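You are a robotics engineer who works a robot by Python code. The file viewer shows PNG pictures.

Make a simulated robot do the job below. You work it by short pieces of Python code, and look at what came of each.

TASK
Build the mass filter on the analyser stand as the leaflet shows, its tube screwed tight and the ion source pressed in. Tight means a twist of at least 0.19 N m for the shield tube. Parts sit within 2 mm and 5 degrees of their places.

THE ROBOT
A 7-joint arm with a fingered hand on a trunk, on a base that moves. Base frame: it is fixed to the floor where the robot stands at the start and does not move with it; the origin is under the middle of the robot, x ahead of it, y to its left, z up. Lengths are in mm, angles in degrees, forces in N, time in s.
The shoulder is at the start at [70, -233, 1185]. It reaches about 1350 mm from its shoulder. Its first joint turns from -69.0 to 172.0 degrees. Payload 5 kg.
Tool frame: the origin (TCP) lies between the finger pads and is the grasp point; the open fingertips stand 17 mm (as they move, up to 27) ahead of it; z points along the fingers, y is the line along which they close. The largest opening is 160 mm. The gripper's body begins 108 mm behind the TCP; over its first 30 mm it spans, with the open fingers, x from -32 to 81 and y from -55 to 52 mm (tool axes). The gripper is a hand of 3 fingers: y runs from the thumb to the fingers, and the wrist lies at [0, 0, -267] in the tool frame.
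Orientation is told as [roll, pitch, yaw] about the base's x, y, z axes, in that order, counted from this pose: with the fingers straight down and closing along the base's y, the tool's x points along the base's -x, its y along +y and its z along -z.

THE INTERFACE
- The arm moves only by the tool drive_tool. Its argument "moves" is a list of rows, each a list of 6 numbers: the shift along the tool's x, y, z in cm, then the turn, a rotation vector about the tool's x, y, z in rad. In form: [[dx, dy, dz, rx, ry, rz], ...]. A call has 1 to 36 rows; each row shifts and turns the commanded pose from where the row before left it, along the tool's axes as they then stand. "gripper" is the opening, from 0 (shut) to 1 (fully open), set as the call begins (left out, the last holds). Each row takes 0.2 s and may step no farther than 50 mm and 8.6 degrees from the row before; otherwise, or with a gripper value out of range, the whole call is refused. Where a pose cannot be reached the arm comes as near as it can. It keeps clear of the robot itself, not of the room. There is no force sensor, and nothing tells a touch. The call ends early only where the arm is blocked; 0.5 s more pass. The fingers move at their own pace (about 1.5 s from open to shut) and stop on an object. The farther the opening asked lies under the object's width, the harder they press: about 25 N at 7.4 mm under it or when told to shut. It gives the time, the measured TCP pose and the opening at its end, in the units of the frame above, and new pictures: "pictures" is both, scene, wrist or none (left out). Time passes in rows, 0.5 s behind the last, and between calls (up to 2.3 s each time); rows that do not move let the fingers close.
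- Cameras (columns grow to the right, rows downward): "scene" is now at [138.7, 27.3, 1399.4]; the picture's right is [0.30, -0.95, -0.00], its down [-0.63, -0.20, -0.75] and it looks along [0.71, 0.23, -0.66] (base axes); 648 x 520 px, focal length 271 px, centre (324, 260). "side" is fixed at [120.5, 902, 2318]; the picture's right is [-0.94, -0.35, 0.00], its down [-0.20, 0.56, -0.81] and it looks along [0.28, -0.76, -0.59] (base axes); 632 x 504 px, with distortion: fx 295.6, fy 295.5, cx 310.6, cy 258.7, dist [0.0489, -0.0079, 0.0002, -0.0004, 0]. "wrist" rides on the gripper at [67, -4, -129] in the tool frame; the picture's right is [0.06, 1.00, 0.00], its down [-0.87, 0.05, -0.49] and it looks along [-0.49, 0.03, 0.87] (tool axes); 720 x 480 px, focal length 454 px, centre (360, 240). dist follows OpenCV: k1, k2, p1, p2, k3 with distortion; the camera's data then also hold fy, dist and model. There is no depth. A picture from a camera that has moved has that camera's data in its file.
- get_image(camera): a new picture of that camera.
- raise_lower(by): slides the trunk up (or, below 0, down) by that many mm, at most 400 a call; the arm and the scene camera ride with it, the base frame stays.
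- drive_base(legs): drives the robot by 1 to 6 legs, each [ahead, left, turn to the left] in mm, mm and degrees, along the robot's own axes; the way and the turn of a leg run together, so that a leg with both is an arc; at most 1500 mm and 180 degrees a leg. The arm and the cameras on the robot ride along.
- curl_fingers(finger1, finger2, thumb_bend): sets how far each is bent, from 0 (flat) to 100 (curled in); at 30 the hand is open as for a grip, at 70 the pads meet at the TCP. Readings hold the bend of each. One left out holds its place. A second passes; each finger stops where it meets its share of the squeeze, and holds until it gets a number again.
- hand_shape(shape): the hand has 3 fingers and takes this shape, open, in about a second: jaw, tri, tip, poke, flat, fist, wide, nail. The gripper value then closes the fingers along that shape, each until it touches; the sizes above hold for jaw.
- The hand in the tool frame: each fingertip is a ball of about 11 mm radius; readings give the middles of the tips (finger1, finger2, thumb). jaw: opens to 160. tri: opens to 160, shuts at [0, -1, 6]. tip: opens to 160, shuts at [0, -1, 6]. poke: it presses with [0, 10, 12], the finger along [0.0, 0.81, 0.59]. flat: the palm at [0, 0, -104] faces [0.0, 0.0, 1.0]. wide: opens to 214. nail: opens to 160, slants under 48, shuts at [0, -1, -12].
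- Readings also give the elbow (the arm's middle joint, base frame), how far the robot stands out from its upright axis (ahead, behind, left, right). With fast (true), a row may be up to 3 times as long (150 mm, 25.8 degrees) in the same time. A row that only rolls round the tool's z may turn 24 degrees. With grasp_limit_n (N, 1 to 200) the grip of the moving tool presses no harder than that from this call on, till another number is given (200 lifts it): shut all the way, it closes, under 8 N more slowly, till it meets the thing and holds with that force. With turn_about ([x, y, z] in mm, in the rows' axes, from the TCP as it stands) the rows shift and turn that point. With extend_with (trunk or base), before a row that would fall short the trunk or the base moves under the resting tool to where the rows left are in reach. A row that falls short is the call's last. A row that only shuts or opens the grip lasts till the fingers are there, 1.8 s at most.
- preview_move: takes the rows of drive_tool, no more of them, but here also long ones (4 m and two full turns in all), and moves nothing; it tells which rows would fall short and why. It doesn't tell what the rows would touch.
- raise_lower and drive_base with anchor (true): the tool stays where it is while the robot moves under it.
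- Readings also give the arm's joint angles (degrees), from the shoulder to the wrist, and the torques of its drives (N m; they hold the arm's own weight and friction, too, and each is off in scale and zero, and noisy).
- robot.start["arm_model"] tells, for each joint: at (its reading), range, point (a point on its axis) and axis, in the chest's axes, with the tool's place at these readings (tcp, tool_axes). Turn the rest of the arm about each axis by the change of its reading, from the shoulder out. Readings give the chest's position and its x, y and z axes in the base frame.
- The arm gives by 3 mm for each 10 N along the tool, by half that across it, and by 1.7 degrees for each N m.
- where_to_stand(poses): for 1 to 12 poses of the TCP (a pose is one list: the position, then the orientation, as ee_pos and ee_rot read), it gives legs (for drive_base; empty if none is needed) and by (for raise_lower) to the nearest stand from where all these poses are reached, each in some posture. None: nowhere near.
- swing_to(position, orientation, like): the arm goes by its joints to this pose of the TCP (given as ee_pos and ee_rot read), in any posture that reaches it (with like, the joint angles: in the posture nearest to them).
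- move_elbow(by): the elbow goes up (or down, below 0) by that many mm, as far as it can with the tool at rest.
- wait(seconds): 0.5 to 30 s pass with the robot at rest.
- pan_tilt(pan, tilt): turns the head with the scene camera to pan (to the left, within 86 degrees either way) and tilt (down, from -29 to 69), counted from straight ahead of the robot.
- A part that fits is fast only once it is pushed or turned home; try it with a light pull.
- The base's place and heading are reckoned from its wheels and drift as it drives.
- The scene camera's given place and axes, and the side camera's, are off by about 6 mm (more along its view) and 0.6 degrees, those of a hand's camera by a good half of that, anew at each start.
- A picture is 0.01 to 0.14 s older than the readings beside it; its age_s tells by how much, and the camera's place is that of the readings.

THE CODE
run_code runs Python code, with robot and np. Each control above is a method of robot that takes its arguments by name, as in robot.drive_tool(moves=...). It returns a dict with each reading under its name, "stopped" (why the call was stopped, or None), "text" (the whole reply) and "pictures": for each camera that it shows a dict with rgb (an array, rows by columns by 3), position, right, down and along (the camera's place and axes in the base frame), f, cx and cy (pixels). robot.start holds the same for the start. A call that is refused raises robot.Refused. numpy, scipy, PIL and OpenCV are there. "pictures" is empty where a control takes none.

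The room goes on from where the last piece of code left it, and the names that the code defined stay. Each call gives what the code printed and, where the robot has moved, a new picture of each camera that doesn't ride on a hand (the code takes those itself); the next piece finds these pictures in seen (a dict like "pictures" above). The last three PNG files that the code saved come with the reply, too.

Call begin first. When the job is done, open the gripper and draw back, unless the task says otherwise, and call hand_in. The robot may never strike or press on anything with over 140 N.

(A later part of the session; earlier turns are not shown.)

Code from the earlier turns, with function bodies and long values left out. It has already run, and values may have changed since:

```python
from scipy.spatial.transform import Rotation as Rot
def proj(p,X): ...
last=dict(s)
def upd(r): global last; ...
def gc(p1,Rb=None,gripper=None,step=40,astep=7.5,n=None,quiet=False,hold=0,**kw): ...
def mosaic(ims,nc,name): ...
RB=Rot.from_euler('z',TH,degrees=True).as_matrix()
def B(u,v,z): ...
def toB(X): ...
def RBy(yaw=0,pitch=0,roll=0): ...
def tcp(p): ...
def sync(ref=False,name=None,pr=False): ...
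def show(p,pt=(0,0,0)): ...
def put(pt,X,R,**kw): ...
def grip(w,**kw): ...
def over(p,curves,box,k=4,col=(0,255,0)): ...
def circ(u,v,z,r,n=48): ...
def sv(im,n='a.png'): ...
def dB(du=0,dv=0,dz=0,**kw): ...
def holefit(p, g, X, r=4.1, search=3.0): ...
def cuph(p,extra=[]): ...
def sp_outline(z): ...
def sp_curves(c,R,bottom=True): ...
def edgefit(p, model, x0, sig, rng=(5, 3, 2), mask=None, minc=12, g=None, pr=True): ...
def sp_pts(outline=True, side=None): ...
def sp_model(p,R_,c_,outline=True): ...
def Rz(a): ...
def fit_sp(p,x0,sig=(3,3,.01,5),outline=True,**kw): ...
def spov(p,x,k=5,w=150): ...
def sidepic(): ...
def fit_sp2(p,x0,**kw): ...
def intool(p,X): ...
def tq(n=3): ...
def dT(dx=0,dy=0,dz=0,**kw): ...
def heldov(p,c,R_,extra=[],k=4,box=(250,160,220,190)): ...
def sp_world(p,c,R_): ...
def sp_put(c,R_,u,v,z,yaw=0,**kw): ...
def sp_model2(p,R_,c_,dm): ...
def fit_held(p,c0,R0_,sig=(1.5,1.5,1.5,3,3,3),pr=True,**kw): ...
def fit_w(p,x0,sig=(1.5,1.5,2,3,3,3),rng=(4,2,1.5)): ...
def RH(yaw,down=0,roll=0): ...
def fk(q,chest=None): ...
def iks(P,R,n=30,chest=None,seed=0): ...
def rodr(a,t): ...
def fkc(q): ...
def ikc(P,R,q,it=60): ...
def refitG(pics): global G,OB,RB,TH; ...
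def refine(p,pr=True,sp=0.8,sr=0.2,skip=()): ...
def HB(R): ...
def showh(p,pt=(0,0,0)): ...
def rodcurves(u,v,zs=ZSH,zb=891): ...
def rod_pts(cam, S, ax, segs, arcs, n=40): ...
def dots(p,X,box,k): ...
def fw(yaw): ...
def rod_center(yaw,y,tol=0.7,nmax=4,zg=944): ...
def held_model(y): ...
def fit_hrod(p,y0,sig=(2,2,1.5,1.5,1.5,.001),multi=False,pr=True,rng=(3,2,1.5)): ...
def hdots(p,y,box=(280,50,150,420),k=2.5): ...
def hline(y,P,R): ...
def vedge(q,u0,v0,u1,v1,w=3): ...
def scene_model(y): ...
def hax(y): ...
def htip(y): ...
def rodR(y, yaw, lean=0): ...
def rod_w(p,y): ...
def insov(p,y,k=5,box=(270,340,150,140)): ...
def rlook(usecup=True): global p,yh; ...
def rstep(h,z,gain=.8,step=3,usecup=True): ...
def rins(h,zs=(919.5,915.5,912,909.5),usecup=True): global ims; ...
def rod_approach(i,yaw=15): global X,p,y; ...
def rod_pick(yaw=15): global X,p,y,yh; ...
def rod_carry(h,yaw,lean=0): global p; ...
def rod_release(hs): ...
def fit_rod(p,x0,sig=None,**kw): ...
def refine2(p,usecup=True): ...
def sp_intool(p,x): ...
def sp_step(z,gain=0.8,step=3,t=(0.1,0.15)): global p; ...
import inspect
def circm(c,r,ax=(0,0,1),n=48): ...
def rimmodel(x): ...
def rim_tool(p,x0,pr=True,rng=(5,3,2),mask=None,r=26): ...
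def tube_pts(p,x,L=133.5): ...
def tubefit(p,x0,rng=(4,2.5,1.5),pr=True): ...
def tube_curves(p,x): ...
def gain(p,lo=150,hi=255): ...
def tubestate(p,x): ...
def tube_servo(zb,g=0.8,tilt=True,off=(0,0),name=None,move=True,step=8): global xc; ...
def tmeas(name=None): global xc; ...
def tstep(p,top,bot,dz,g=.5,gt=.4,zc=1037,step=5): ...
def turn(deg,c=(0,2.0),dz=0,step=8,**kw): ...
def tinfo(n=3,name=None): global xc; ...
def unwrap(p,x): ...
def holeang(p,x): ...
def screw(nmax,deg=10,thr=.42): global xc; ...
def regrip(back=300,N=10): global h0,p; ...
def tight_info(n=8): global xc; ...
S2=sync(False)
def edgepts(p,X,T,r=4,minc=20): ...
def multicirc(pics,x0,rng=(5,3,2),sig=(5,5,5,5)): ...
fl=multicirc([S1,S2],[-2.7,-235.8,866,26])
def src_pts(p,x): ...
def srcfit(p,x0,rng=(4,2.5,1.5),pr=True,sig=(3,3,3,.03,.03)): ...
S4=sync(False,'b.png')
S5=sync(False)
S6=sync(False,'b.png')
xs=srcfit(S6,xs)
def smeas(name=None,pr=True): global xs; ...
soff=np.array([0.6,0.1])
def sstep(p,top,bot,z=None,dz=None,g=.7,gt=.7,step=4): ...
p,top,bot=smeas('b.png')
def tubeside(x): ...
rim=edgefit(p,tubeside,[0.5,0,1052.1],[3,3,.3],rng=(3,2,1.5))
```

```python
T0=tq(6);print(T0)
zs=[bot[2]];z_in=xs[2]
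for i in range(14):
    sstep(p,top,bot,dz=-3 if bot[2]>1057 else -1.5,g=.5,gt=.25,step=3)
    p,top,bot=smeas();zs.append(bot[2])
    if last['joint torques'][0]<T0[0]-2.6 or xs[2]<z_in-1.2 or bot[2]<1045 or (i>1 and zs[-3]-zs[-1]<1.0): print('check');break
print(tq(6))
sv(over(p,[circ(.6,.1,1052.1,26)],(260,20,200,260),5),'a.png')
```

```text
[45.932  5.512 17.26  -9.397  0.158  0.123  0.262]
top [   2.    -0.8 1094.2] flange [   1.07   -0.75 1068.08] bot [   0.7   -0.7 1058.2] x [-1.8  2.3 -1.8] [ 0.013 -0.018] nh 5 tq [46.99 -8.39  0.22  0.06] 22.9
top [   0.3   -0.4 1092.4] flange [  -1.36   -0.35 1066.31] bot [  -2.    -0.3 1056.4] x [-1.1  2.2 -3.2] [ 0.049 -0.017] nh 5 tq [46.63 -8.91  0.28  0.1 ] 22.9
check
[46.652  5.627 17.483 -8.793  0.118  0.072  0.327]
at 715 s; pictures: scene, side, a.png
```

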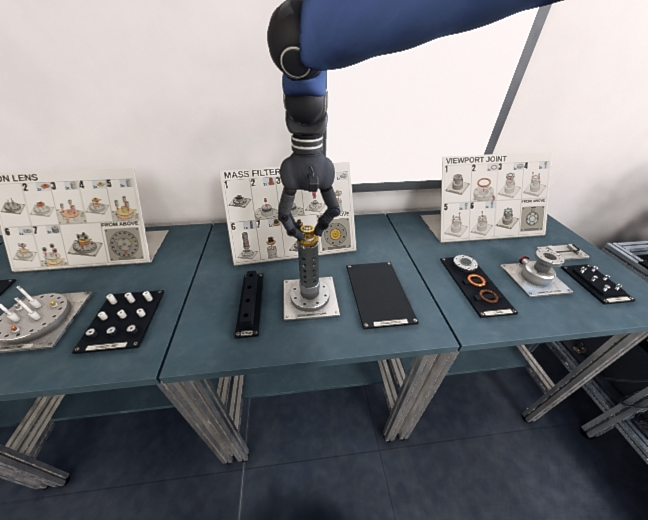

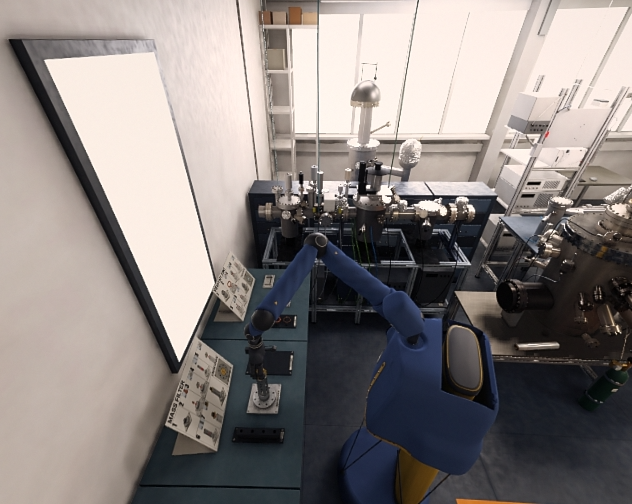

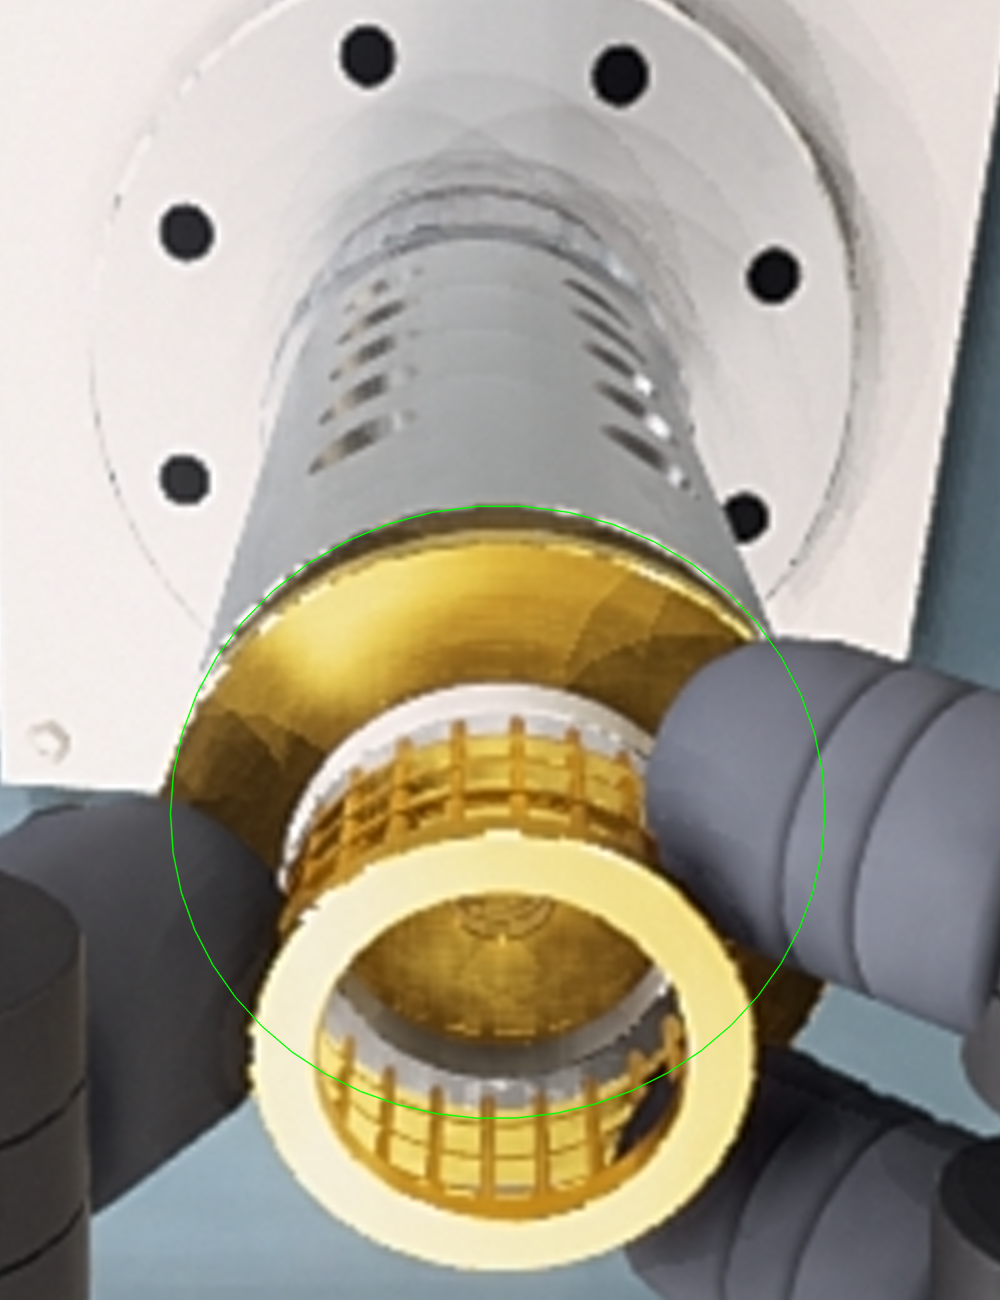

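```python
ims=[]
for i in range(4):
    upd(robot.wait(seconds=0.5))
    p,top,bot=smeas();ims.append(dots(p,p['spts'],(285,105,150,180),3))
ims.append(dots(S6,S6['spts'],(285,105,150,180),3));ims.append(dots(S5,S5['spts'],(285,105,150,180),3))
mosaic(ims,3,'a.png')
r=robot.get_image(camera='scene');s=r['pictures']['scene'];q=proj(s,B(0,0,1065));print(q)
sv(over(s,[],(q[0]-40,q[1]-40,80,80),10),'b.png')
```

```text
top [   0.6   -0.3 1092.6] flange [  -1.03   -0.43 1066.51] bot [  -1.7   -0.5 1056.6] x [-1.1  2.3 -3.2] [ 0.048 -0.023] nh 5 tq [47.14 -9.44  0.24  0.14] 22.9
top [   0.3   -0.1 1092.3] flange [  -0.67   -0.35 1066.26] bot [  -1.    -0.5 1056.4] x [-0.8  2.5 -3. ] [ 0.023 -0.031] nh 5 tq [46.22 -9.13  0.23  0.17] 22.4
top [   0.2   -0.1 1092.5] flange [  -0.73   -0.27 1066.44] bot [  -1.1   -0.3 1056.6] x [-0.7  2.5 -3.1] [ 0.022 -0.027] nh 5 tq [45.73 -8.67  0.11  0.23] 22.4
top [   0.3   -0.1 1092.4] flange [  -0.67   -0.28 1066.32] bot [  -1.    -0.4 1056.4] x [-0.8  2.5 -3. ] [ 0.022 -0.028] nh 5 tq [46.61 -9.16  0.21  0.09] 22.4
[307.6  238.34]
at 717 s; pictures: scene, side, a.png, b.png
```

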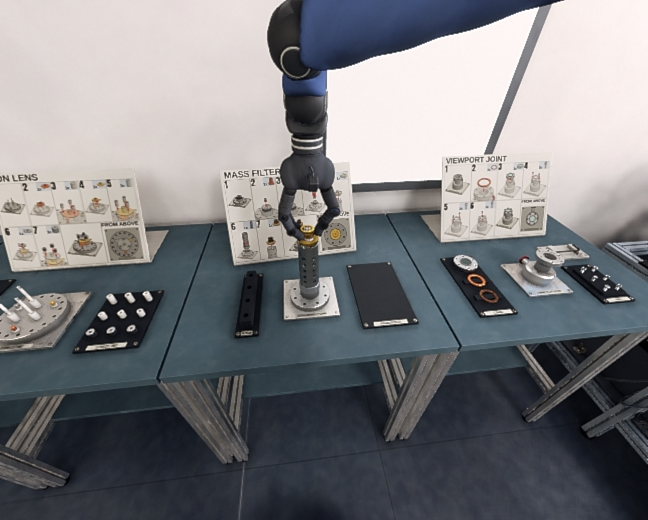

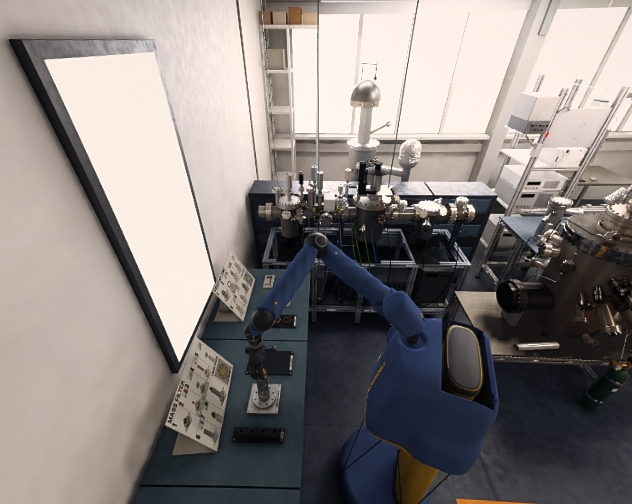

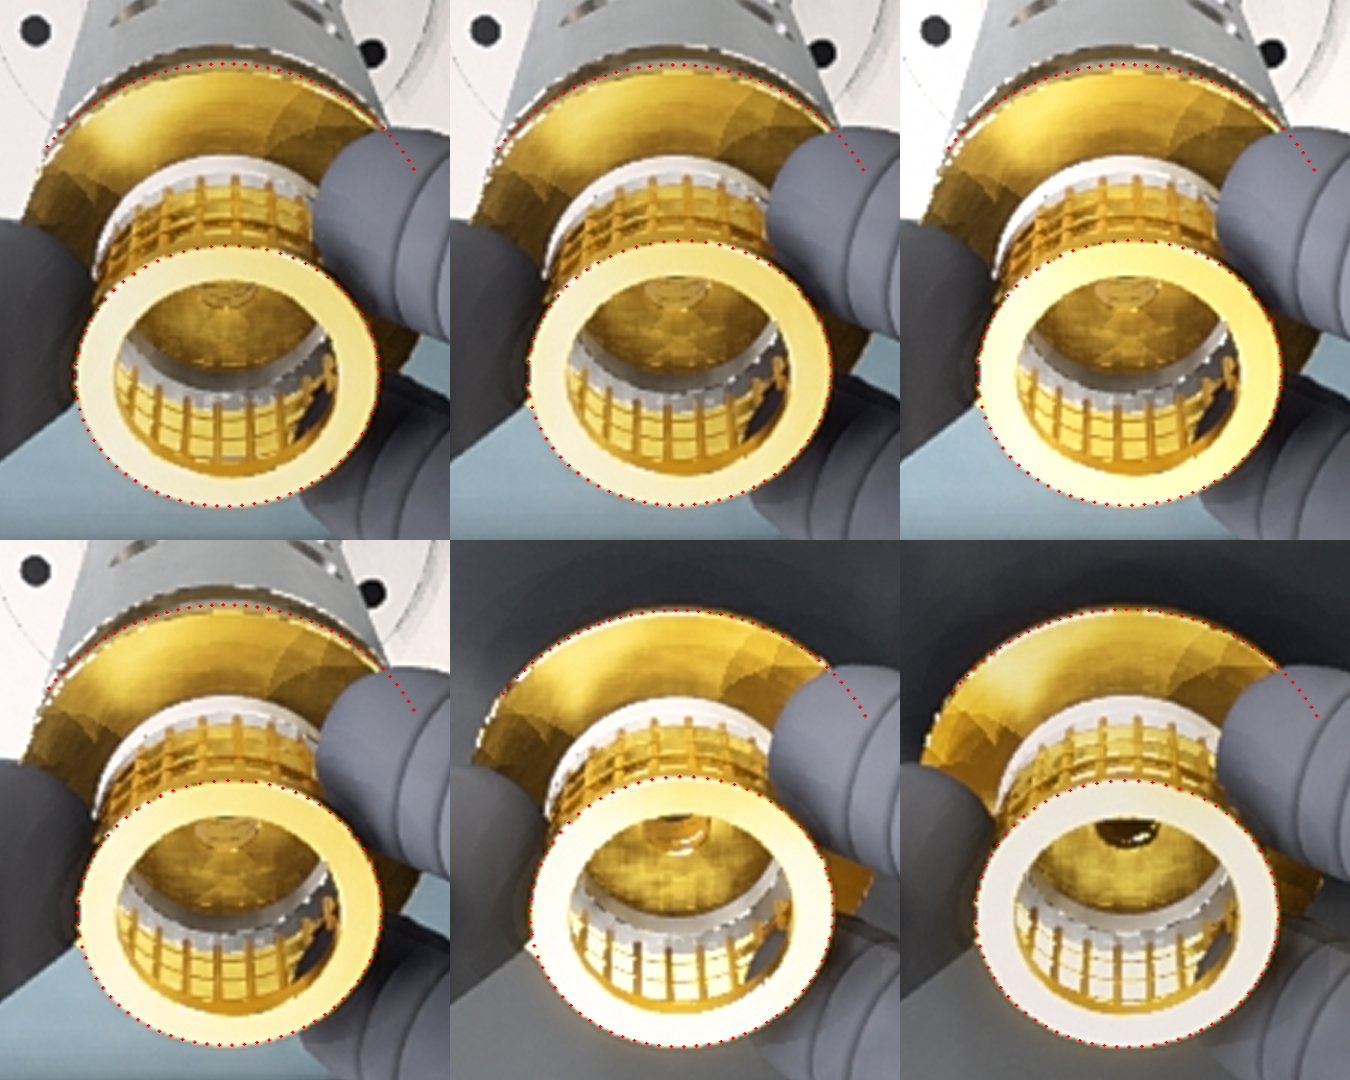

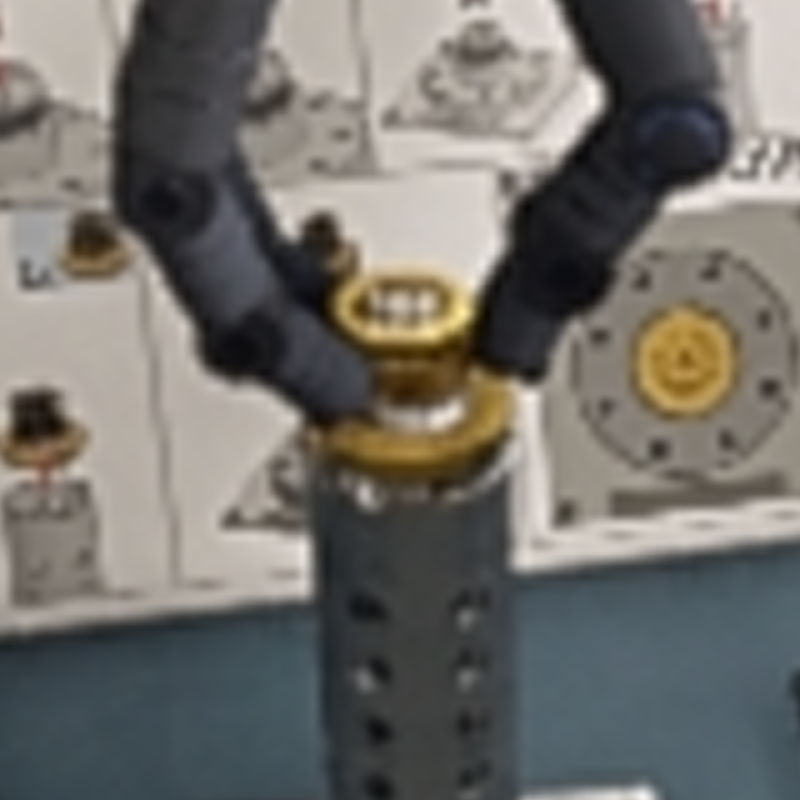

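```python
def sframe(x):
    ax=np.array([x[3],x[4],1]);ax/=np.linalg.norm(ax);a=np.array([1,0,0.]);a-=ax*(a@ax);a/=np.linalg.norm(a);return ax,a,np.cross(ax,a)
SK=[0,55]
x5=srcfit(S5,[-1.04,2.22,-2.75,.006,0]);x4=srcfit(S4,[-.95,2.23,-2.9,.004,0])
def arcm(p,x,s,r,t):
    P,R=tcp(p);ax,a,b=sframe(x);c=lambda t:np.outer(np.cos(t),a)+np.outer(np.sin(t),b)
    return (x[:3]+s*ax+r*c(t))@R.T+P,c(t+np.pi/2)@R.T
tw=np.radians(np.linspace(-60,40,30));ti=np.radians(np.linspace(150,215,20));tf=np.linspace(0,2*np.pi,60,endpoint=False)
for s_,x_ in ((S5,x5),(S4,x4)):
    bl=s_['rgb'][...,2].astype(float)
    print(edgefit(s_,lambda y:(*arcm(s_,x_,26.1,y[0],tw),np.zeros(30)),[16.],[1],g=bl,rng=(2,1.5),pr=False),
          edgefit(s_,lambda y:(*arcm(s_,x_,0,y[0],tf),np.zeros(60)),[11.7],[1],rng=(2,1.5),pr=False),
          edgefit(s_,lambda y:(*arcm(s_,x_,26.1,y[0],ti),np.zeros(20)),[13.],[1],g=bl,rng=(2,1.5),pr=False))
def srcfit2(p,x0,rw=15.9,ri=11.8,rng=(3,2,1.5)):
    rgb=p['rgb'].astype(float);g=rgb.mean(2).copy()
    P,R=tcp(p);y0=int(proj(p,arcm(p,np.array(x0),10,16,np.array([0.]))[0])[0,1]);g[:y0]=rgb[:y0,:,2]
    def m(x):
        A=[arcm(p,x,26.1,rw,tw),arcm(p,x,0,16.2,tf),arcm(p,x,0,ri,tf)]
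        X=np.concatenate([a[0] for a in A]);return X,np.concatenate([a[1] for a in A]),np.zeros(len(X))
    x=edgefit(p,m,x0,(3,3,.5,.05,.05),g=g,rng=rng,pr=False);p['spts']=m(x)[0];return x
print(srcfit2(S5,x5),srcfit2(S6,x5),srcfit2(p,x5))
sv(dots(p,p['spts'],(285,105,150,180),6),'a.png')
```

```text
fit [-1.044  2.223 -2.747  0.006 -0.001] n 106 / 112 mad 0.17
  fit [-0.945  2.238 -2.93   0.005  0.004] n 103 / 112 mad 0.12
[16.025] [12.035] [13.319]
[16.009] [11.996] [13.277]
[-0.606  2.145 -3.463  0.003  0.001] [-0.379  2.656 -3.335 -0.019 -0.018] [-0.612  2.422 -3.119 -0.004 -0.015]
at 717 s; pictures: a.png
```

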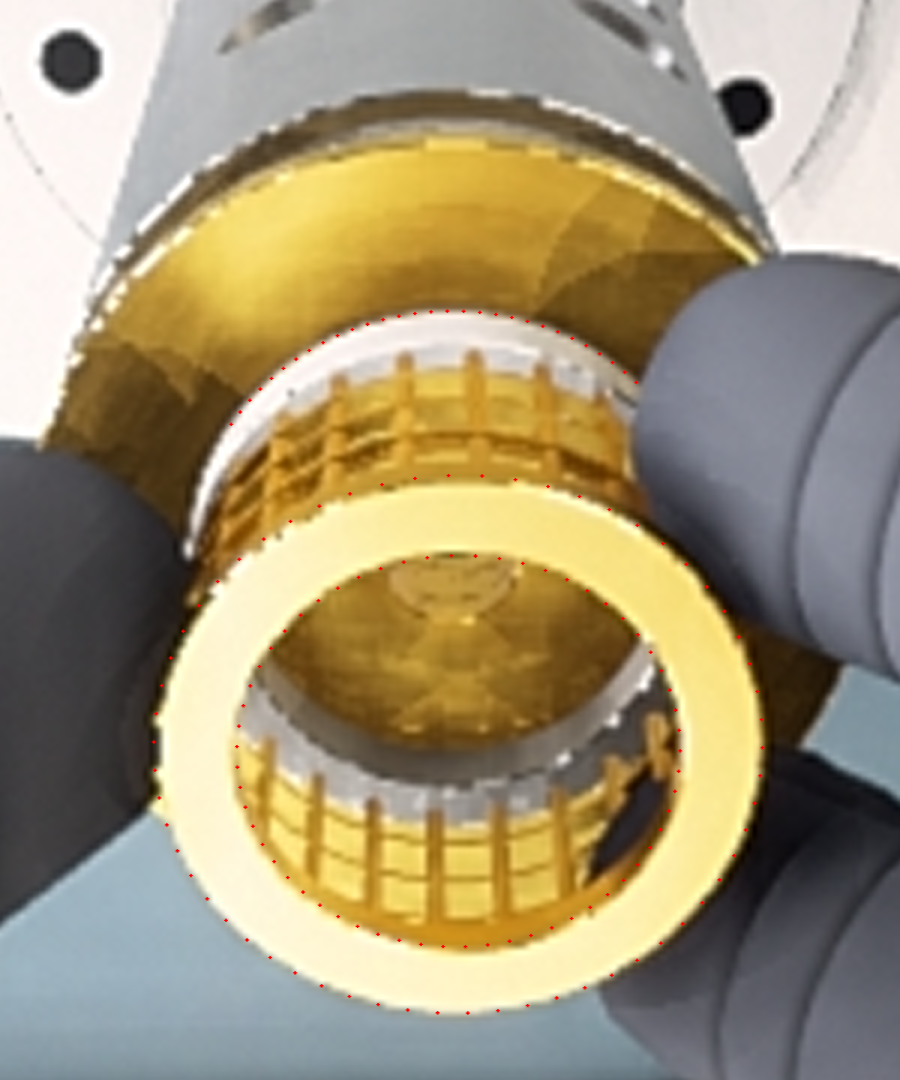

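```python
def srcfit2(p,x0,rng=(3,2,1.5)):
    rgb=p['rgb'].astype(float);g=rgb.mean(2).copy()
    P,R=tcp(p);y0=int(proj(p,arcm(p,np.array(x0),10,16,np.array([0.]))[0])[0,1]);g[:y0]=rgb[:y0,:,2]
    def m(x):
        A=[arcm(p,x,26,15.9,tw),arcm(p,x,0,16.06,tf),arcm(p,x,0,11.94,tf)]
        X=np.concatenate([a[0] for a in A]);return X,np.concatenate([a[1] for a in A]),np.zeros(len(X))
    x=edgefit(p,m,x0,(3,3,2,.05,.05),g=g,rng=rng,pr=False);p['spts']=m(x)[0];return x
print('ref',srcfit2(S5,x5),toB(tcp(S5)[0]+tcp(S5)[1]@srcfit2(S5,x5)[:3]))
def smeas(name=None,pr=True):
    global xs
    p=sync(True,name);xs=srcfit2(p,xs);P,R=tcp(p);ax=sframe(xs)[0]
    top=toB(P+R@xs[:3]);bot=toB(P+R@(xs[:3]+36*ax))
    if pr:print('top',top.round(2),'bot',bot.round(1),'x',xs[:3].round(1),xs[3:].round(3),'nh',p['nh'],'tq',np.array(last['joint torques'])[[0,3,4,5]],last['width'])
    return p,top,bot
grip(0,grasp_limit_n=11)
soff=np.array([.6,.2])
p,top,bot=smeas()
for i in range(3):
    sstep(p,top,bot,z=1055.5,g=.7,gt=.6,step=3)
    p,top,bot=smeas()
    if np.linalg.norm(bot[:2]-soff)<.5 and np.linalg.norm(top[:2]-bot[:2])<.6:break
```

```text
ref [-0.475  2.143 -3.729  0.003  0.001] [  -1.413 -236.499  892.061]
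  grip 23.2 [65.0, 65.0, 64.0] [[15.1, 21.1, 6.5], [-15.5, 20.0, 6.7], [-0.1, -22.4, 4.1]] None
top [   0.05   -0.22 1093.17] bot [  -0.6   -0.3 1057.2] x [-0.5  2.4 -3.8] [ 0.003 -0.021] nh 5 tq [45.39 -8.22  0.2   0.06] 23.2
top [   0.1     0.17 1090.92] bot [  -0.2    0.1 1054.9] x [-0.5  2.4 -3.8] [ 0.003 -0.021] nh 5 tq [46.18 -9.11  0.27  0.08] 23.0
top [   0.45   -0.24 1092.15] bot [   0.4   -0.3 1056.2] x [-0.5  2.4 -3.8] [ 0.004 -0.023] nh 5 tq [44.7  -8.62  0.18  0.2 ] 23.0
top [   0.68    0.22 1091.83] bot [   0.6    0.2 1055.8] x [-0.5  2.4 -3.8] [ 0.004 -0.021] nh 6 tq [45.98 -8.5  -0.06  0.16] 23.0
at 720 s; pictures: scene, side
```

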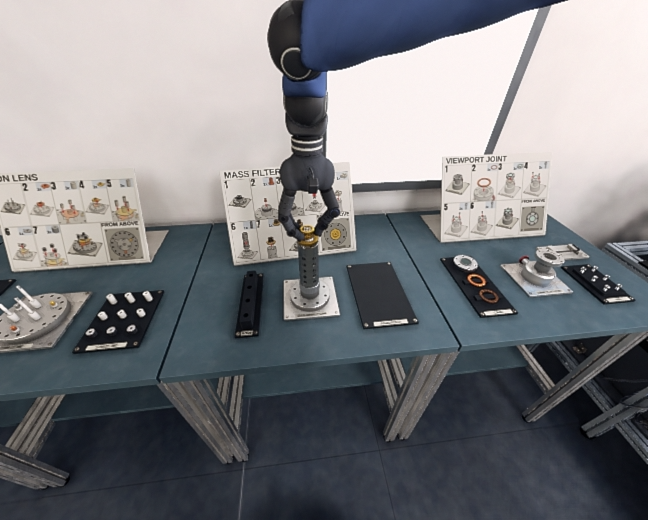

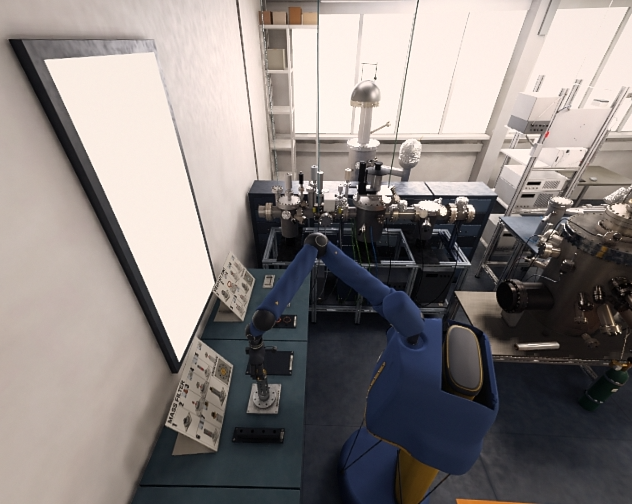

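```python
T0=tq(6);print(T0)
zs=[bot[2]];z_in=xs[2]
for i in range(12):
    e=(soff-bot[:2])*.4
    dB(e[0],e[1],-1.5,step=3)
    p,top,bot=smeas();zs.append(bot[2])
    if last['joint torques'][0]<T0[0]-3 or xs[2]<z_in-1.0 or bot[2]<1045 or (i>1 and zs[-3]-zs[-1]<1.0): print('check');break
print(tq(6))
sv(over(p,[circ(.6,.1,1052.1,26)],(260,20,200,260),5),'a.png')
```

```text
[46.28   5.237 17.075 -8.76   0.053  0.108  0.247]
top [   0.82    0.42 1089.71] bot [   0.6    0.4 1053.7] x [-0.5  2.4 -3.8] [ 0.004 -0.021] nh 6 tq [46.91 -9.27  0.05  0.28] 23.0
top [   1.26    0.27 1087.72] bot [   1.1    0.2 1051.7] x [-0.6  2.4 -3.8] [ 0.004 -0.022] nh 5 tq [46.58 -9.25  0.3  -0.13] 23.0
top [   0.73    0.69 1086.22] bot [   0.6    0.7 1050.2] x [-0.6  2.3 -3.8] [ 0.005 -0.02 ] nh 5 tq [47.16 -9.03  0.27  0.15] 23.0
top [   0.76    0.3  1084.83] bot [   0.6    0.3 1048.8] x [-0.6  2.3 -3.7] [ 0.005 -0.02 ] nh 5 tq [46.58 -7.66  0.09  0.03] 23.0
top [   0.47    0.08 1085.14] bot [   0.3   -0.  1049.1] x [-0.6  2.3 -3.8] [ 0.006 -0.022] nh 5 tq [45.74 -8.81  0.21  0.1 ] 23.0
top [   0.91    0.27 1082.23] bot [   0.7    0.3 1046.2] x [-0.6  2.3 -3.7] [ 0.005 -0.02 ] nh 5 tq [46.11 -8.41  0.26  0.13] 23.0
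top [   1.66   -0.08 1081.28] bot [   1.4   -0.1 1045.3] x [-0.5  2.3 -3.9] [ 0.007 -0.022] nh 5 tq [46.01 -9.12  0.05 -0.07] 23.1
top [   1.7    -0.05 1081.18] bot [   1.4   -0.1 1045.2] x [-0.7  2.1 -4.1] [ 0.008 -0.022] nh 5 tq [45.96 -8.    0.63  0.2 ] 23.3
top [   0.78    0.3  1081.25] bot [   0.5    0.1 1045.2] x [-0.7  2.2 -4.6] [ 0.009 -0.023] nh 5 tq [41.92 -7.05  0.48  0.24] 23.8
check
[41.982  3.238 15.123 -7.093  0.272  0.248  0.283]
at 729 s; pictures: scene, side, a.png
```

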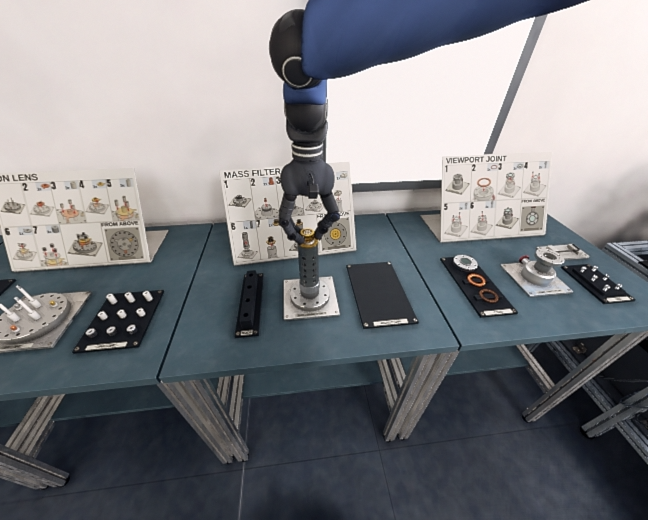

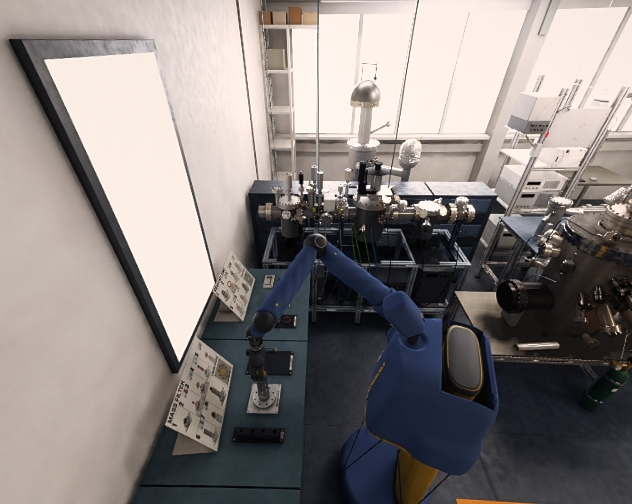

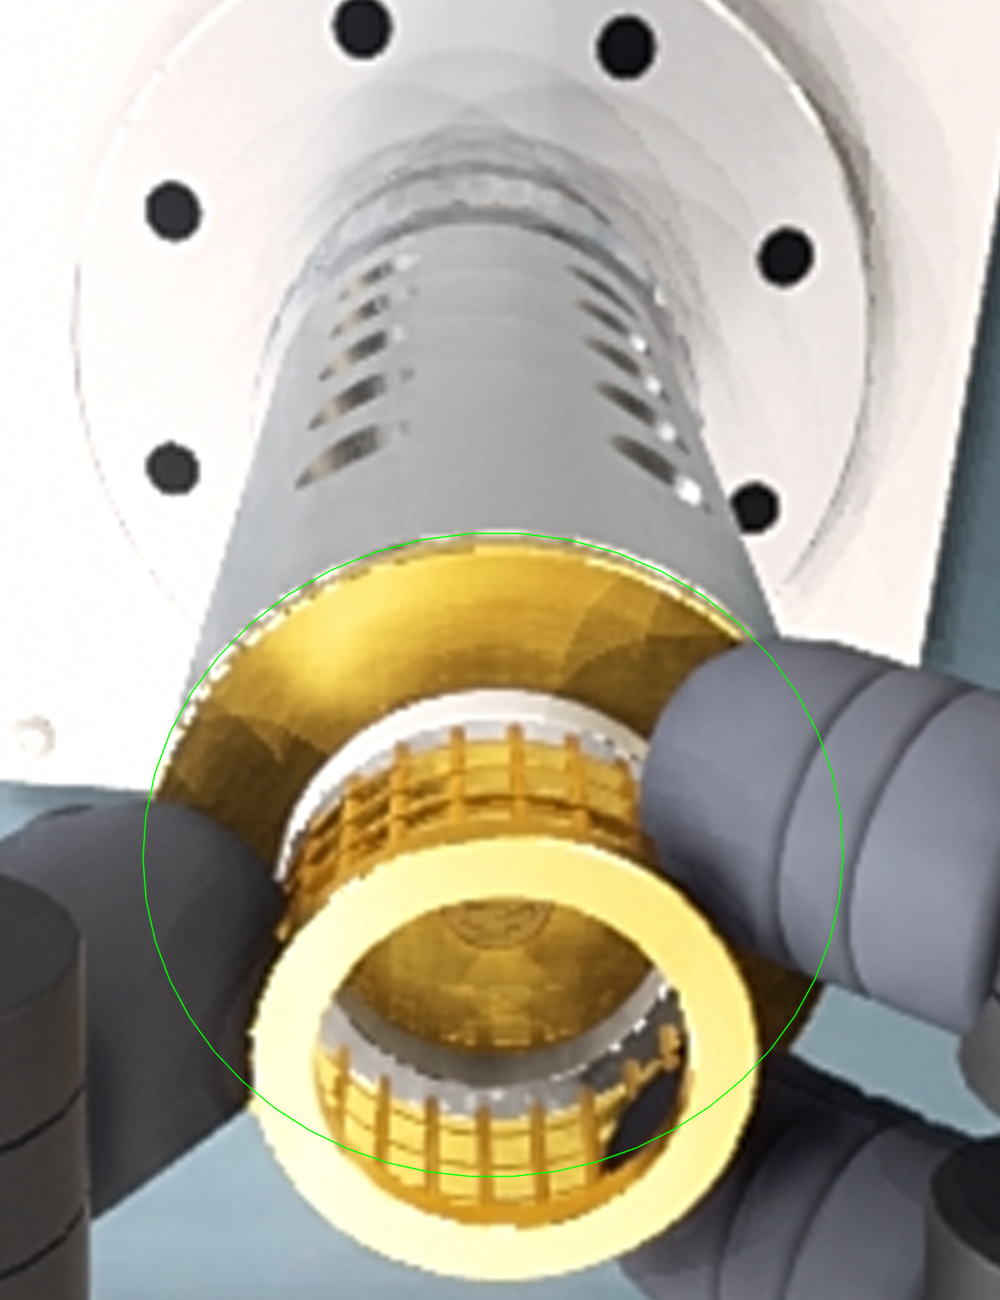

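```python
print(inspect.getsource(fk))
am=robot.start['arm_model'];print(type(am), list(am.keys()) if isinstance(am,dict) else None)
for i in range(4):
    dB(0,0,-1.5,step=3)
    T=tq(4)
    p,top,bot=smeas();print('   dT',(T-T0).round(2),last['bend'],last['stopped'])
    if T[0]<T0[0]-16: break
sv(over(p,[circ(.6,.1,1052.1,26)],(260,20,200,260),5),'a.png')
```

```text
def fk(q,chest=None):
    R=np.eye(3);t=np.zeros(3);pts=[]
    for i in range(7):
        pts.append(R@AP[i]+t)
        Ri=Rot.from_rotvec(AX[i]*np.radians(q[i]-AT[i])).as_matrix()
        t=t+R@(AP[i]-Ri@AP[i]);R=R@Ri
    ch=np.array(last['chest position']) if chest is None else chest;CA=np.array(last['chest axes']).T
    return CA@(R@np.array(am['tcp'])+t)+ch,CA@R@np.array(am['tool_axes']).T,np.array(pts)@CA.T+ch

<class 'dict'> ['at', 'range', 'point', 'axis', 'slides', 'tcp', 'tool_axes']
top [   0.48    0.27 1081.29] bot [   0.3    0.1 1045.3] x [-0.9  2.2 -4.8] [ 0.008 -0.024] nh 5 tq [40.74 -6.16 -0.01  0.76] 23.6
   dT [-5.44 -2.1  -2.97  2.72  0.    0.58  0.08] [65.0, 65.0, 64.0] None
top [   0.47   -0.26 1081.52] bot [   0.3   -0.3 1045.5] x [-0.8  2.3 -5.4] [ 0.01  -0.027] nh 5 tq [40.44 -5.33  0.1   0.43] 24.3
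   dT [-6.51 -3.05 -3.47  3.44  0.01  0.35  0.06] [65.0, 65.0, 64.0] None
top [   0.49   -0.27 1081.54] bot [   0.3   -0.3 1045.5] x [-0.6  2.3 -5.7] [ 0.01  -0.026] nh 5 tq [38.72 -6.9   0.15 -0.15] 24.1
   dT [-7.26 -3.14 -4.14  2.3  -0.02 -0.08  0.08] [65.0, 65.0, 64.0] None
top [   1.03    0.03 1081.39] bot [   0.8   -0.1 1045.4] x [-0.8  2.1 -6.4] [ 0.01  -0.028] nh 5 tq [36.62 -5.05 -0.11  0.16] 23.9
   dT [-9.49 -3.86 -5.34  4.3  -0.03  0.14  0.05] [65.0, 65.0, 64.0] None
at 737 s; pictures: scene, side, a.png
```

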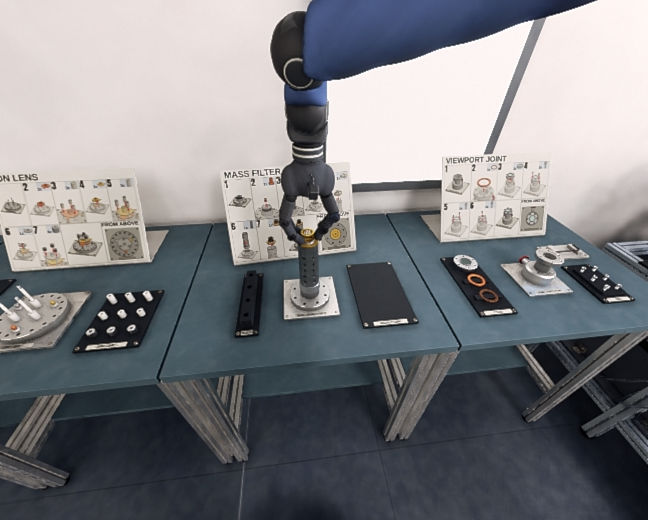

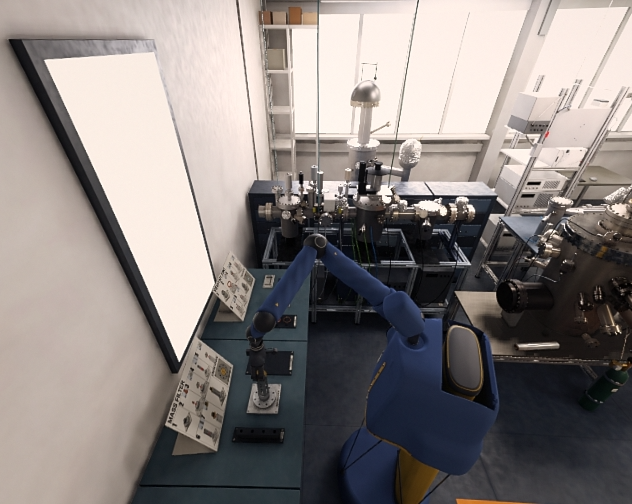

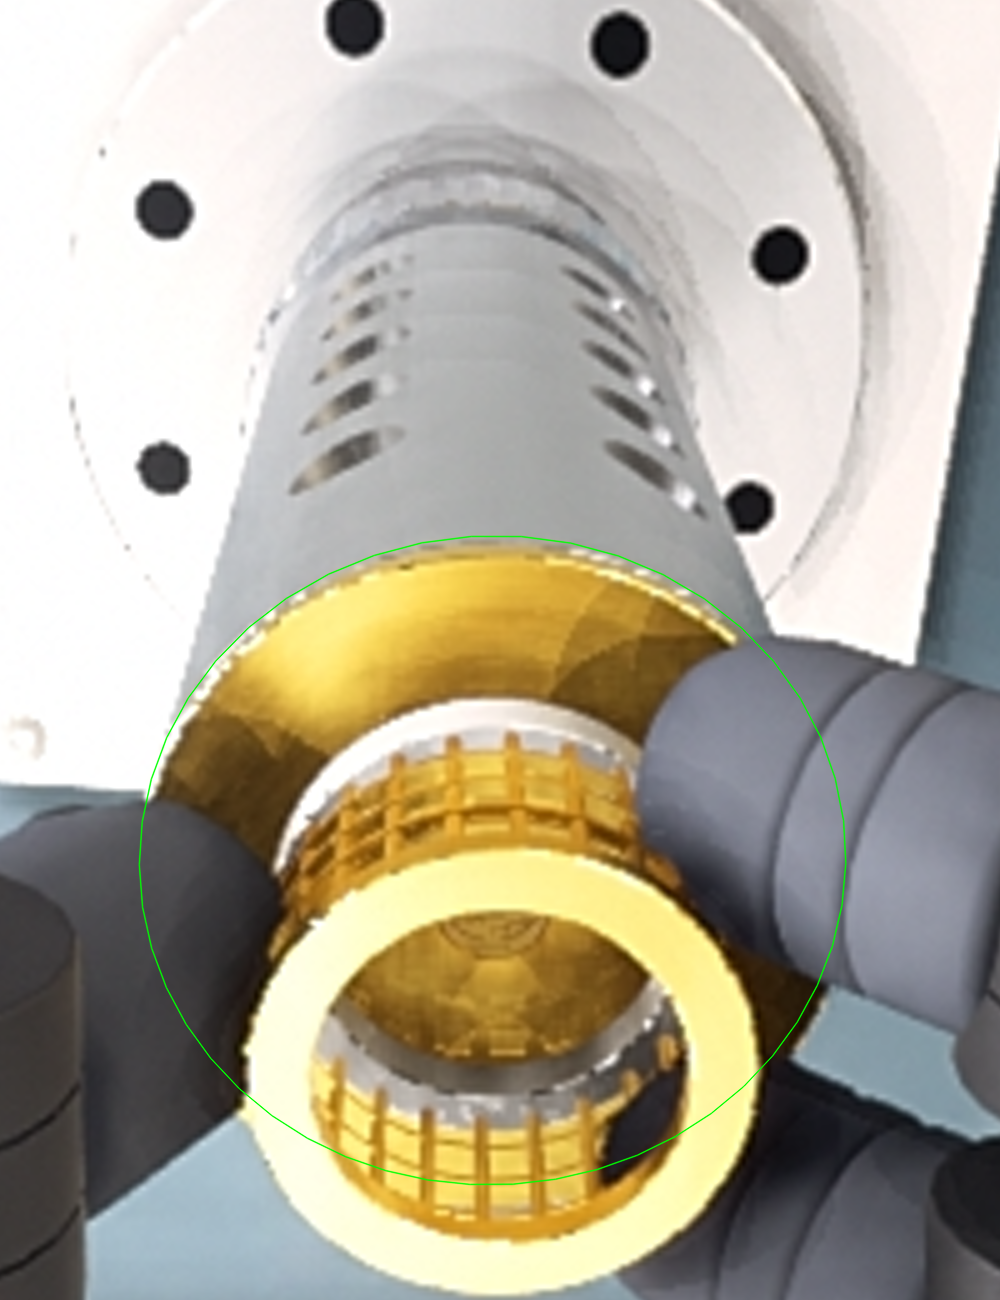

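```python
def Fext(dT):
    q=np.array(last['joint angles']);P0=fk(q)[0];J=np.zeros((3,7))
    for i in range(7):
        d=q.copy();d[i]+=.01;J[:,i]=(fk(d)[0]-P0)/np.radians(.01)/1000
    w=1/np.array([.7,.8,.5,.6,.25,.25,.1])
    F=np.linalg.lstsq(J.T*w[:,None],np.array(dT)*w,rcond=None)[0]
    Fz=(J[2]*w)@(np.array(dT)*w)/((J[2]*w)@(J[2]*w))
    return (F@RB).round(1),round(Fz,1)
print(Fext(T-T0))
for i in range(6):
    dB(0,0,-1.5,step=3)
    T=tq(3)
    p,top,bot=smeas();F=Fext(T-T0);print('   F',F,last['bend'],last['stopped'])
    if F[1]<-31 or top[2]<1080.4: break
sv(over(p,[circ(.6,.1,1052.1,26)],(260,20,200,260),5),'a.png')
q=proj(S2,B(-27,-235.7,861));g_=dict(S2);g_['rgb']=(255*(S2['rgb']/255.)**.5).astype(np.uint8)
cs=[circ(fl[0],fl[1],z,26.2) for z in (fl[2],fl[2]-2,fl[2]-4)]
mosaic([over(g_,[],(q[0]-50,q[1]-15,100,40),14),over(g_,cs,(q[0]-50,q[1]-15,100,40),14)],1,'b.png')
```

```text
(array([ -0.6,   0.6, -15.5]), np.float64(-15.5))
top [   0.35    0.45 1081.27] bot [   0.2    0.2 1045.3] x [-0.8  1.5 -7.4] [ 0.011 -0.029] nh 5 tq [36.17 -3.59  0.49  0.35] 23.7
   F (array([ -0.7,   1.8, -16.5]), np.float64(-16.1)) [66.0, 66.0, 64.0] None
top [   0.33    0.2  1081.44] bot [   0.2   -0.  1045.4] x [-0.6  1.6 -8.2] [ 0.009 -0.03 ] nh 5 tq [34.26 -4.88  0.52 -0.23] 24.5
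   F (array([  1.6,   1.5, -20.2]), np.float64(-19.1)) [66.0, 66.0, 64.0] None
top [   0.37    0.18 1081.36] bot [   0.2    0.  1045.4] x [-0.6  1.6 -8.3] [ 0.01  -0.029] nh 5 tq [32.26 -4.33  0.47 -0.52] 24.8
   F (array([  2.5,   1.9, -23.2]), np.float64(-21.6)) [66.0, 66.0, 64.0] None
top [   0.37    0.18 1081.39] bot [   0.2    0.  1045.4] x [-0.6  1.5 -8.4] [ 0.009 -0.028] nh 5 tq [30.02 -3.39  0.66 -0.56] 24.9
   F (array([  2.6,   2.4, -25.7]), np.float64(-24.0)) [66.0, 66.0, 64.0] None
top [   0.38    0.16 1081.35] bot [   0.2    0.  1045.3] x [-0.6  1.5 -8.5] [ 0.009 -0.027] nh 5 tq [29.27 -2.67  0.82 -0.49] 25.0
   F (array([  2.6,   2.7, -29.2]), np.float64(-27.3)) [66.0, 66.0, 64.0] None
top [   0.43    0.17 1081.3 ] bot [   0.3    0.  1045.3] x [-0.6  1.5 -8.6] [ 0.01  -0.027] nh 5 tq [26.79 -2.11  1.01 -0.58] 25.2
   F (array([  3.4,   2.8, -33.3]), np.float64(-31.1)) [66.0, 66.0, 64.0] None
at 745 s; pictures: scene, side, a.png, b.png
```

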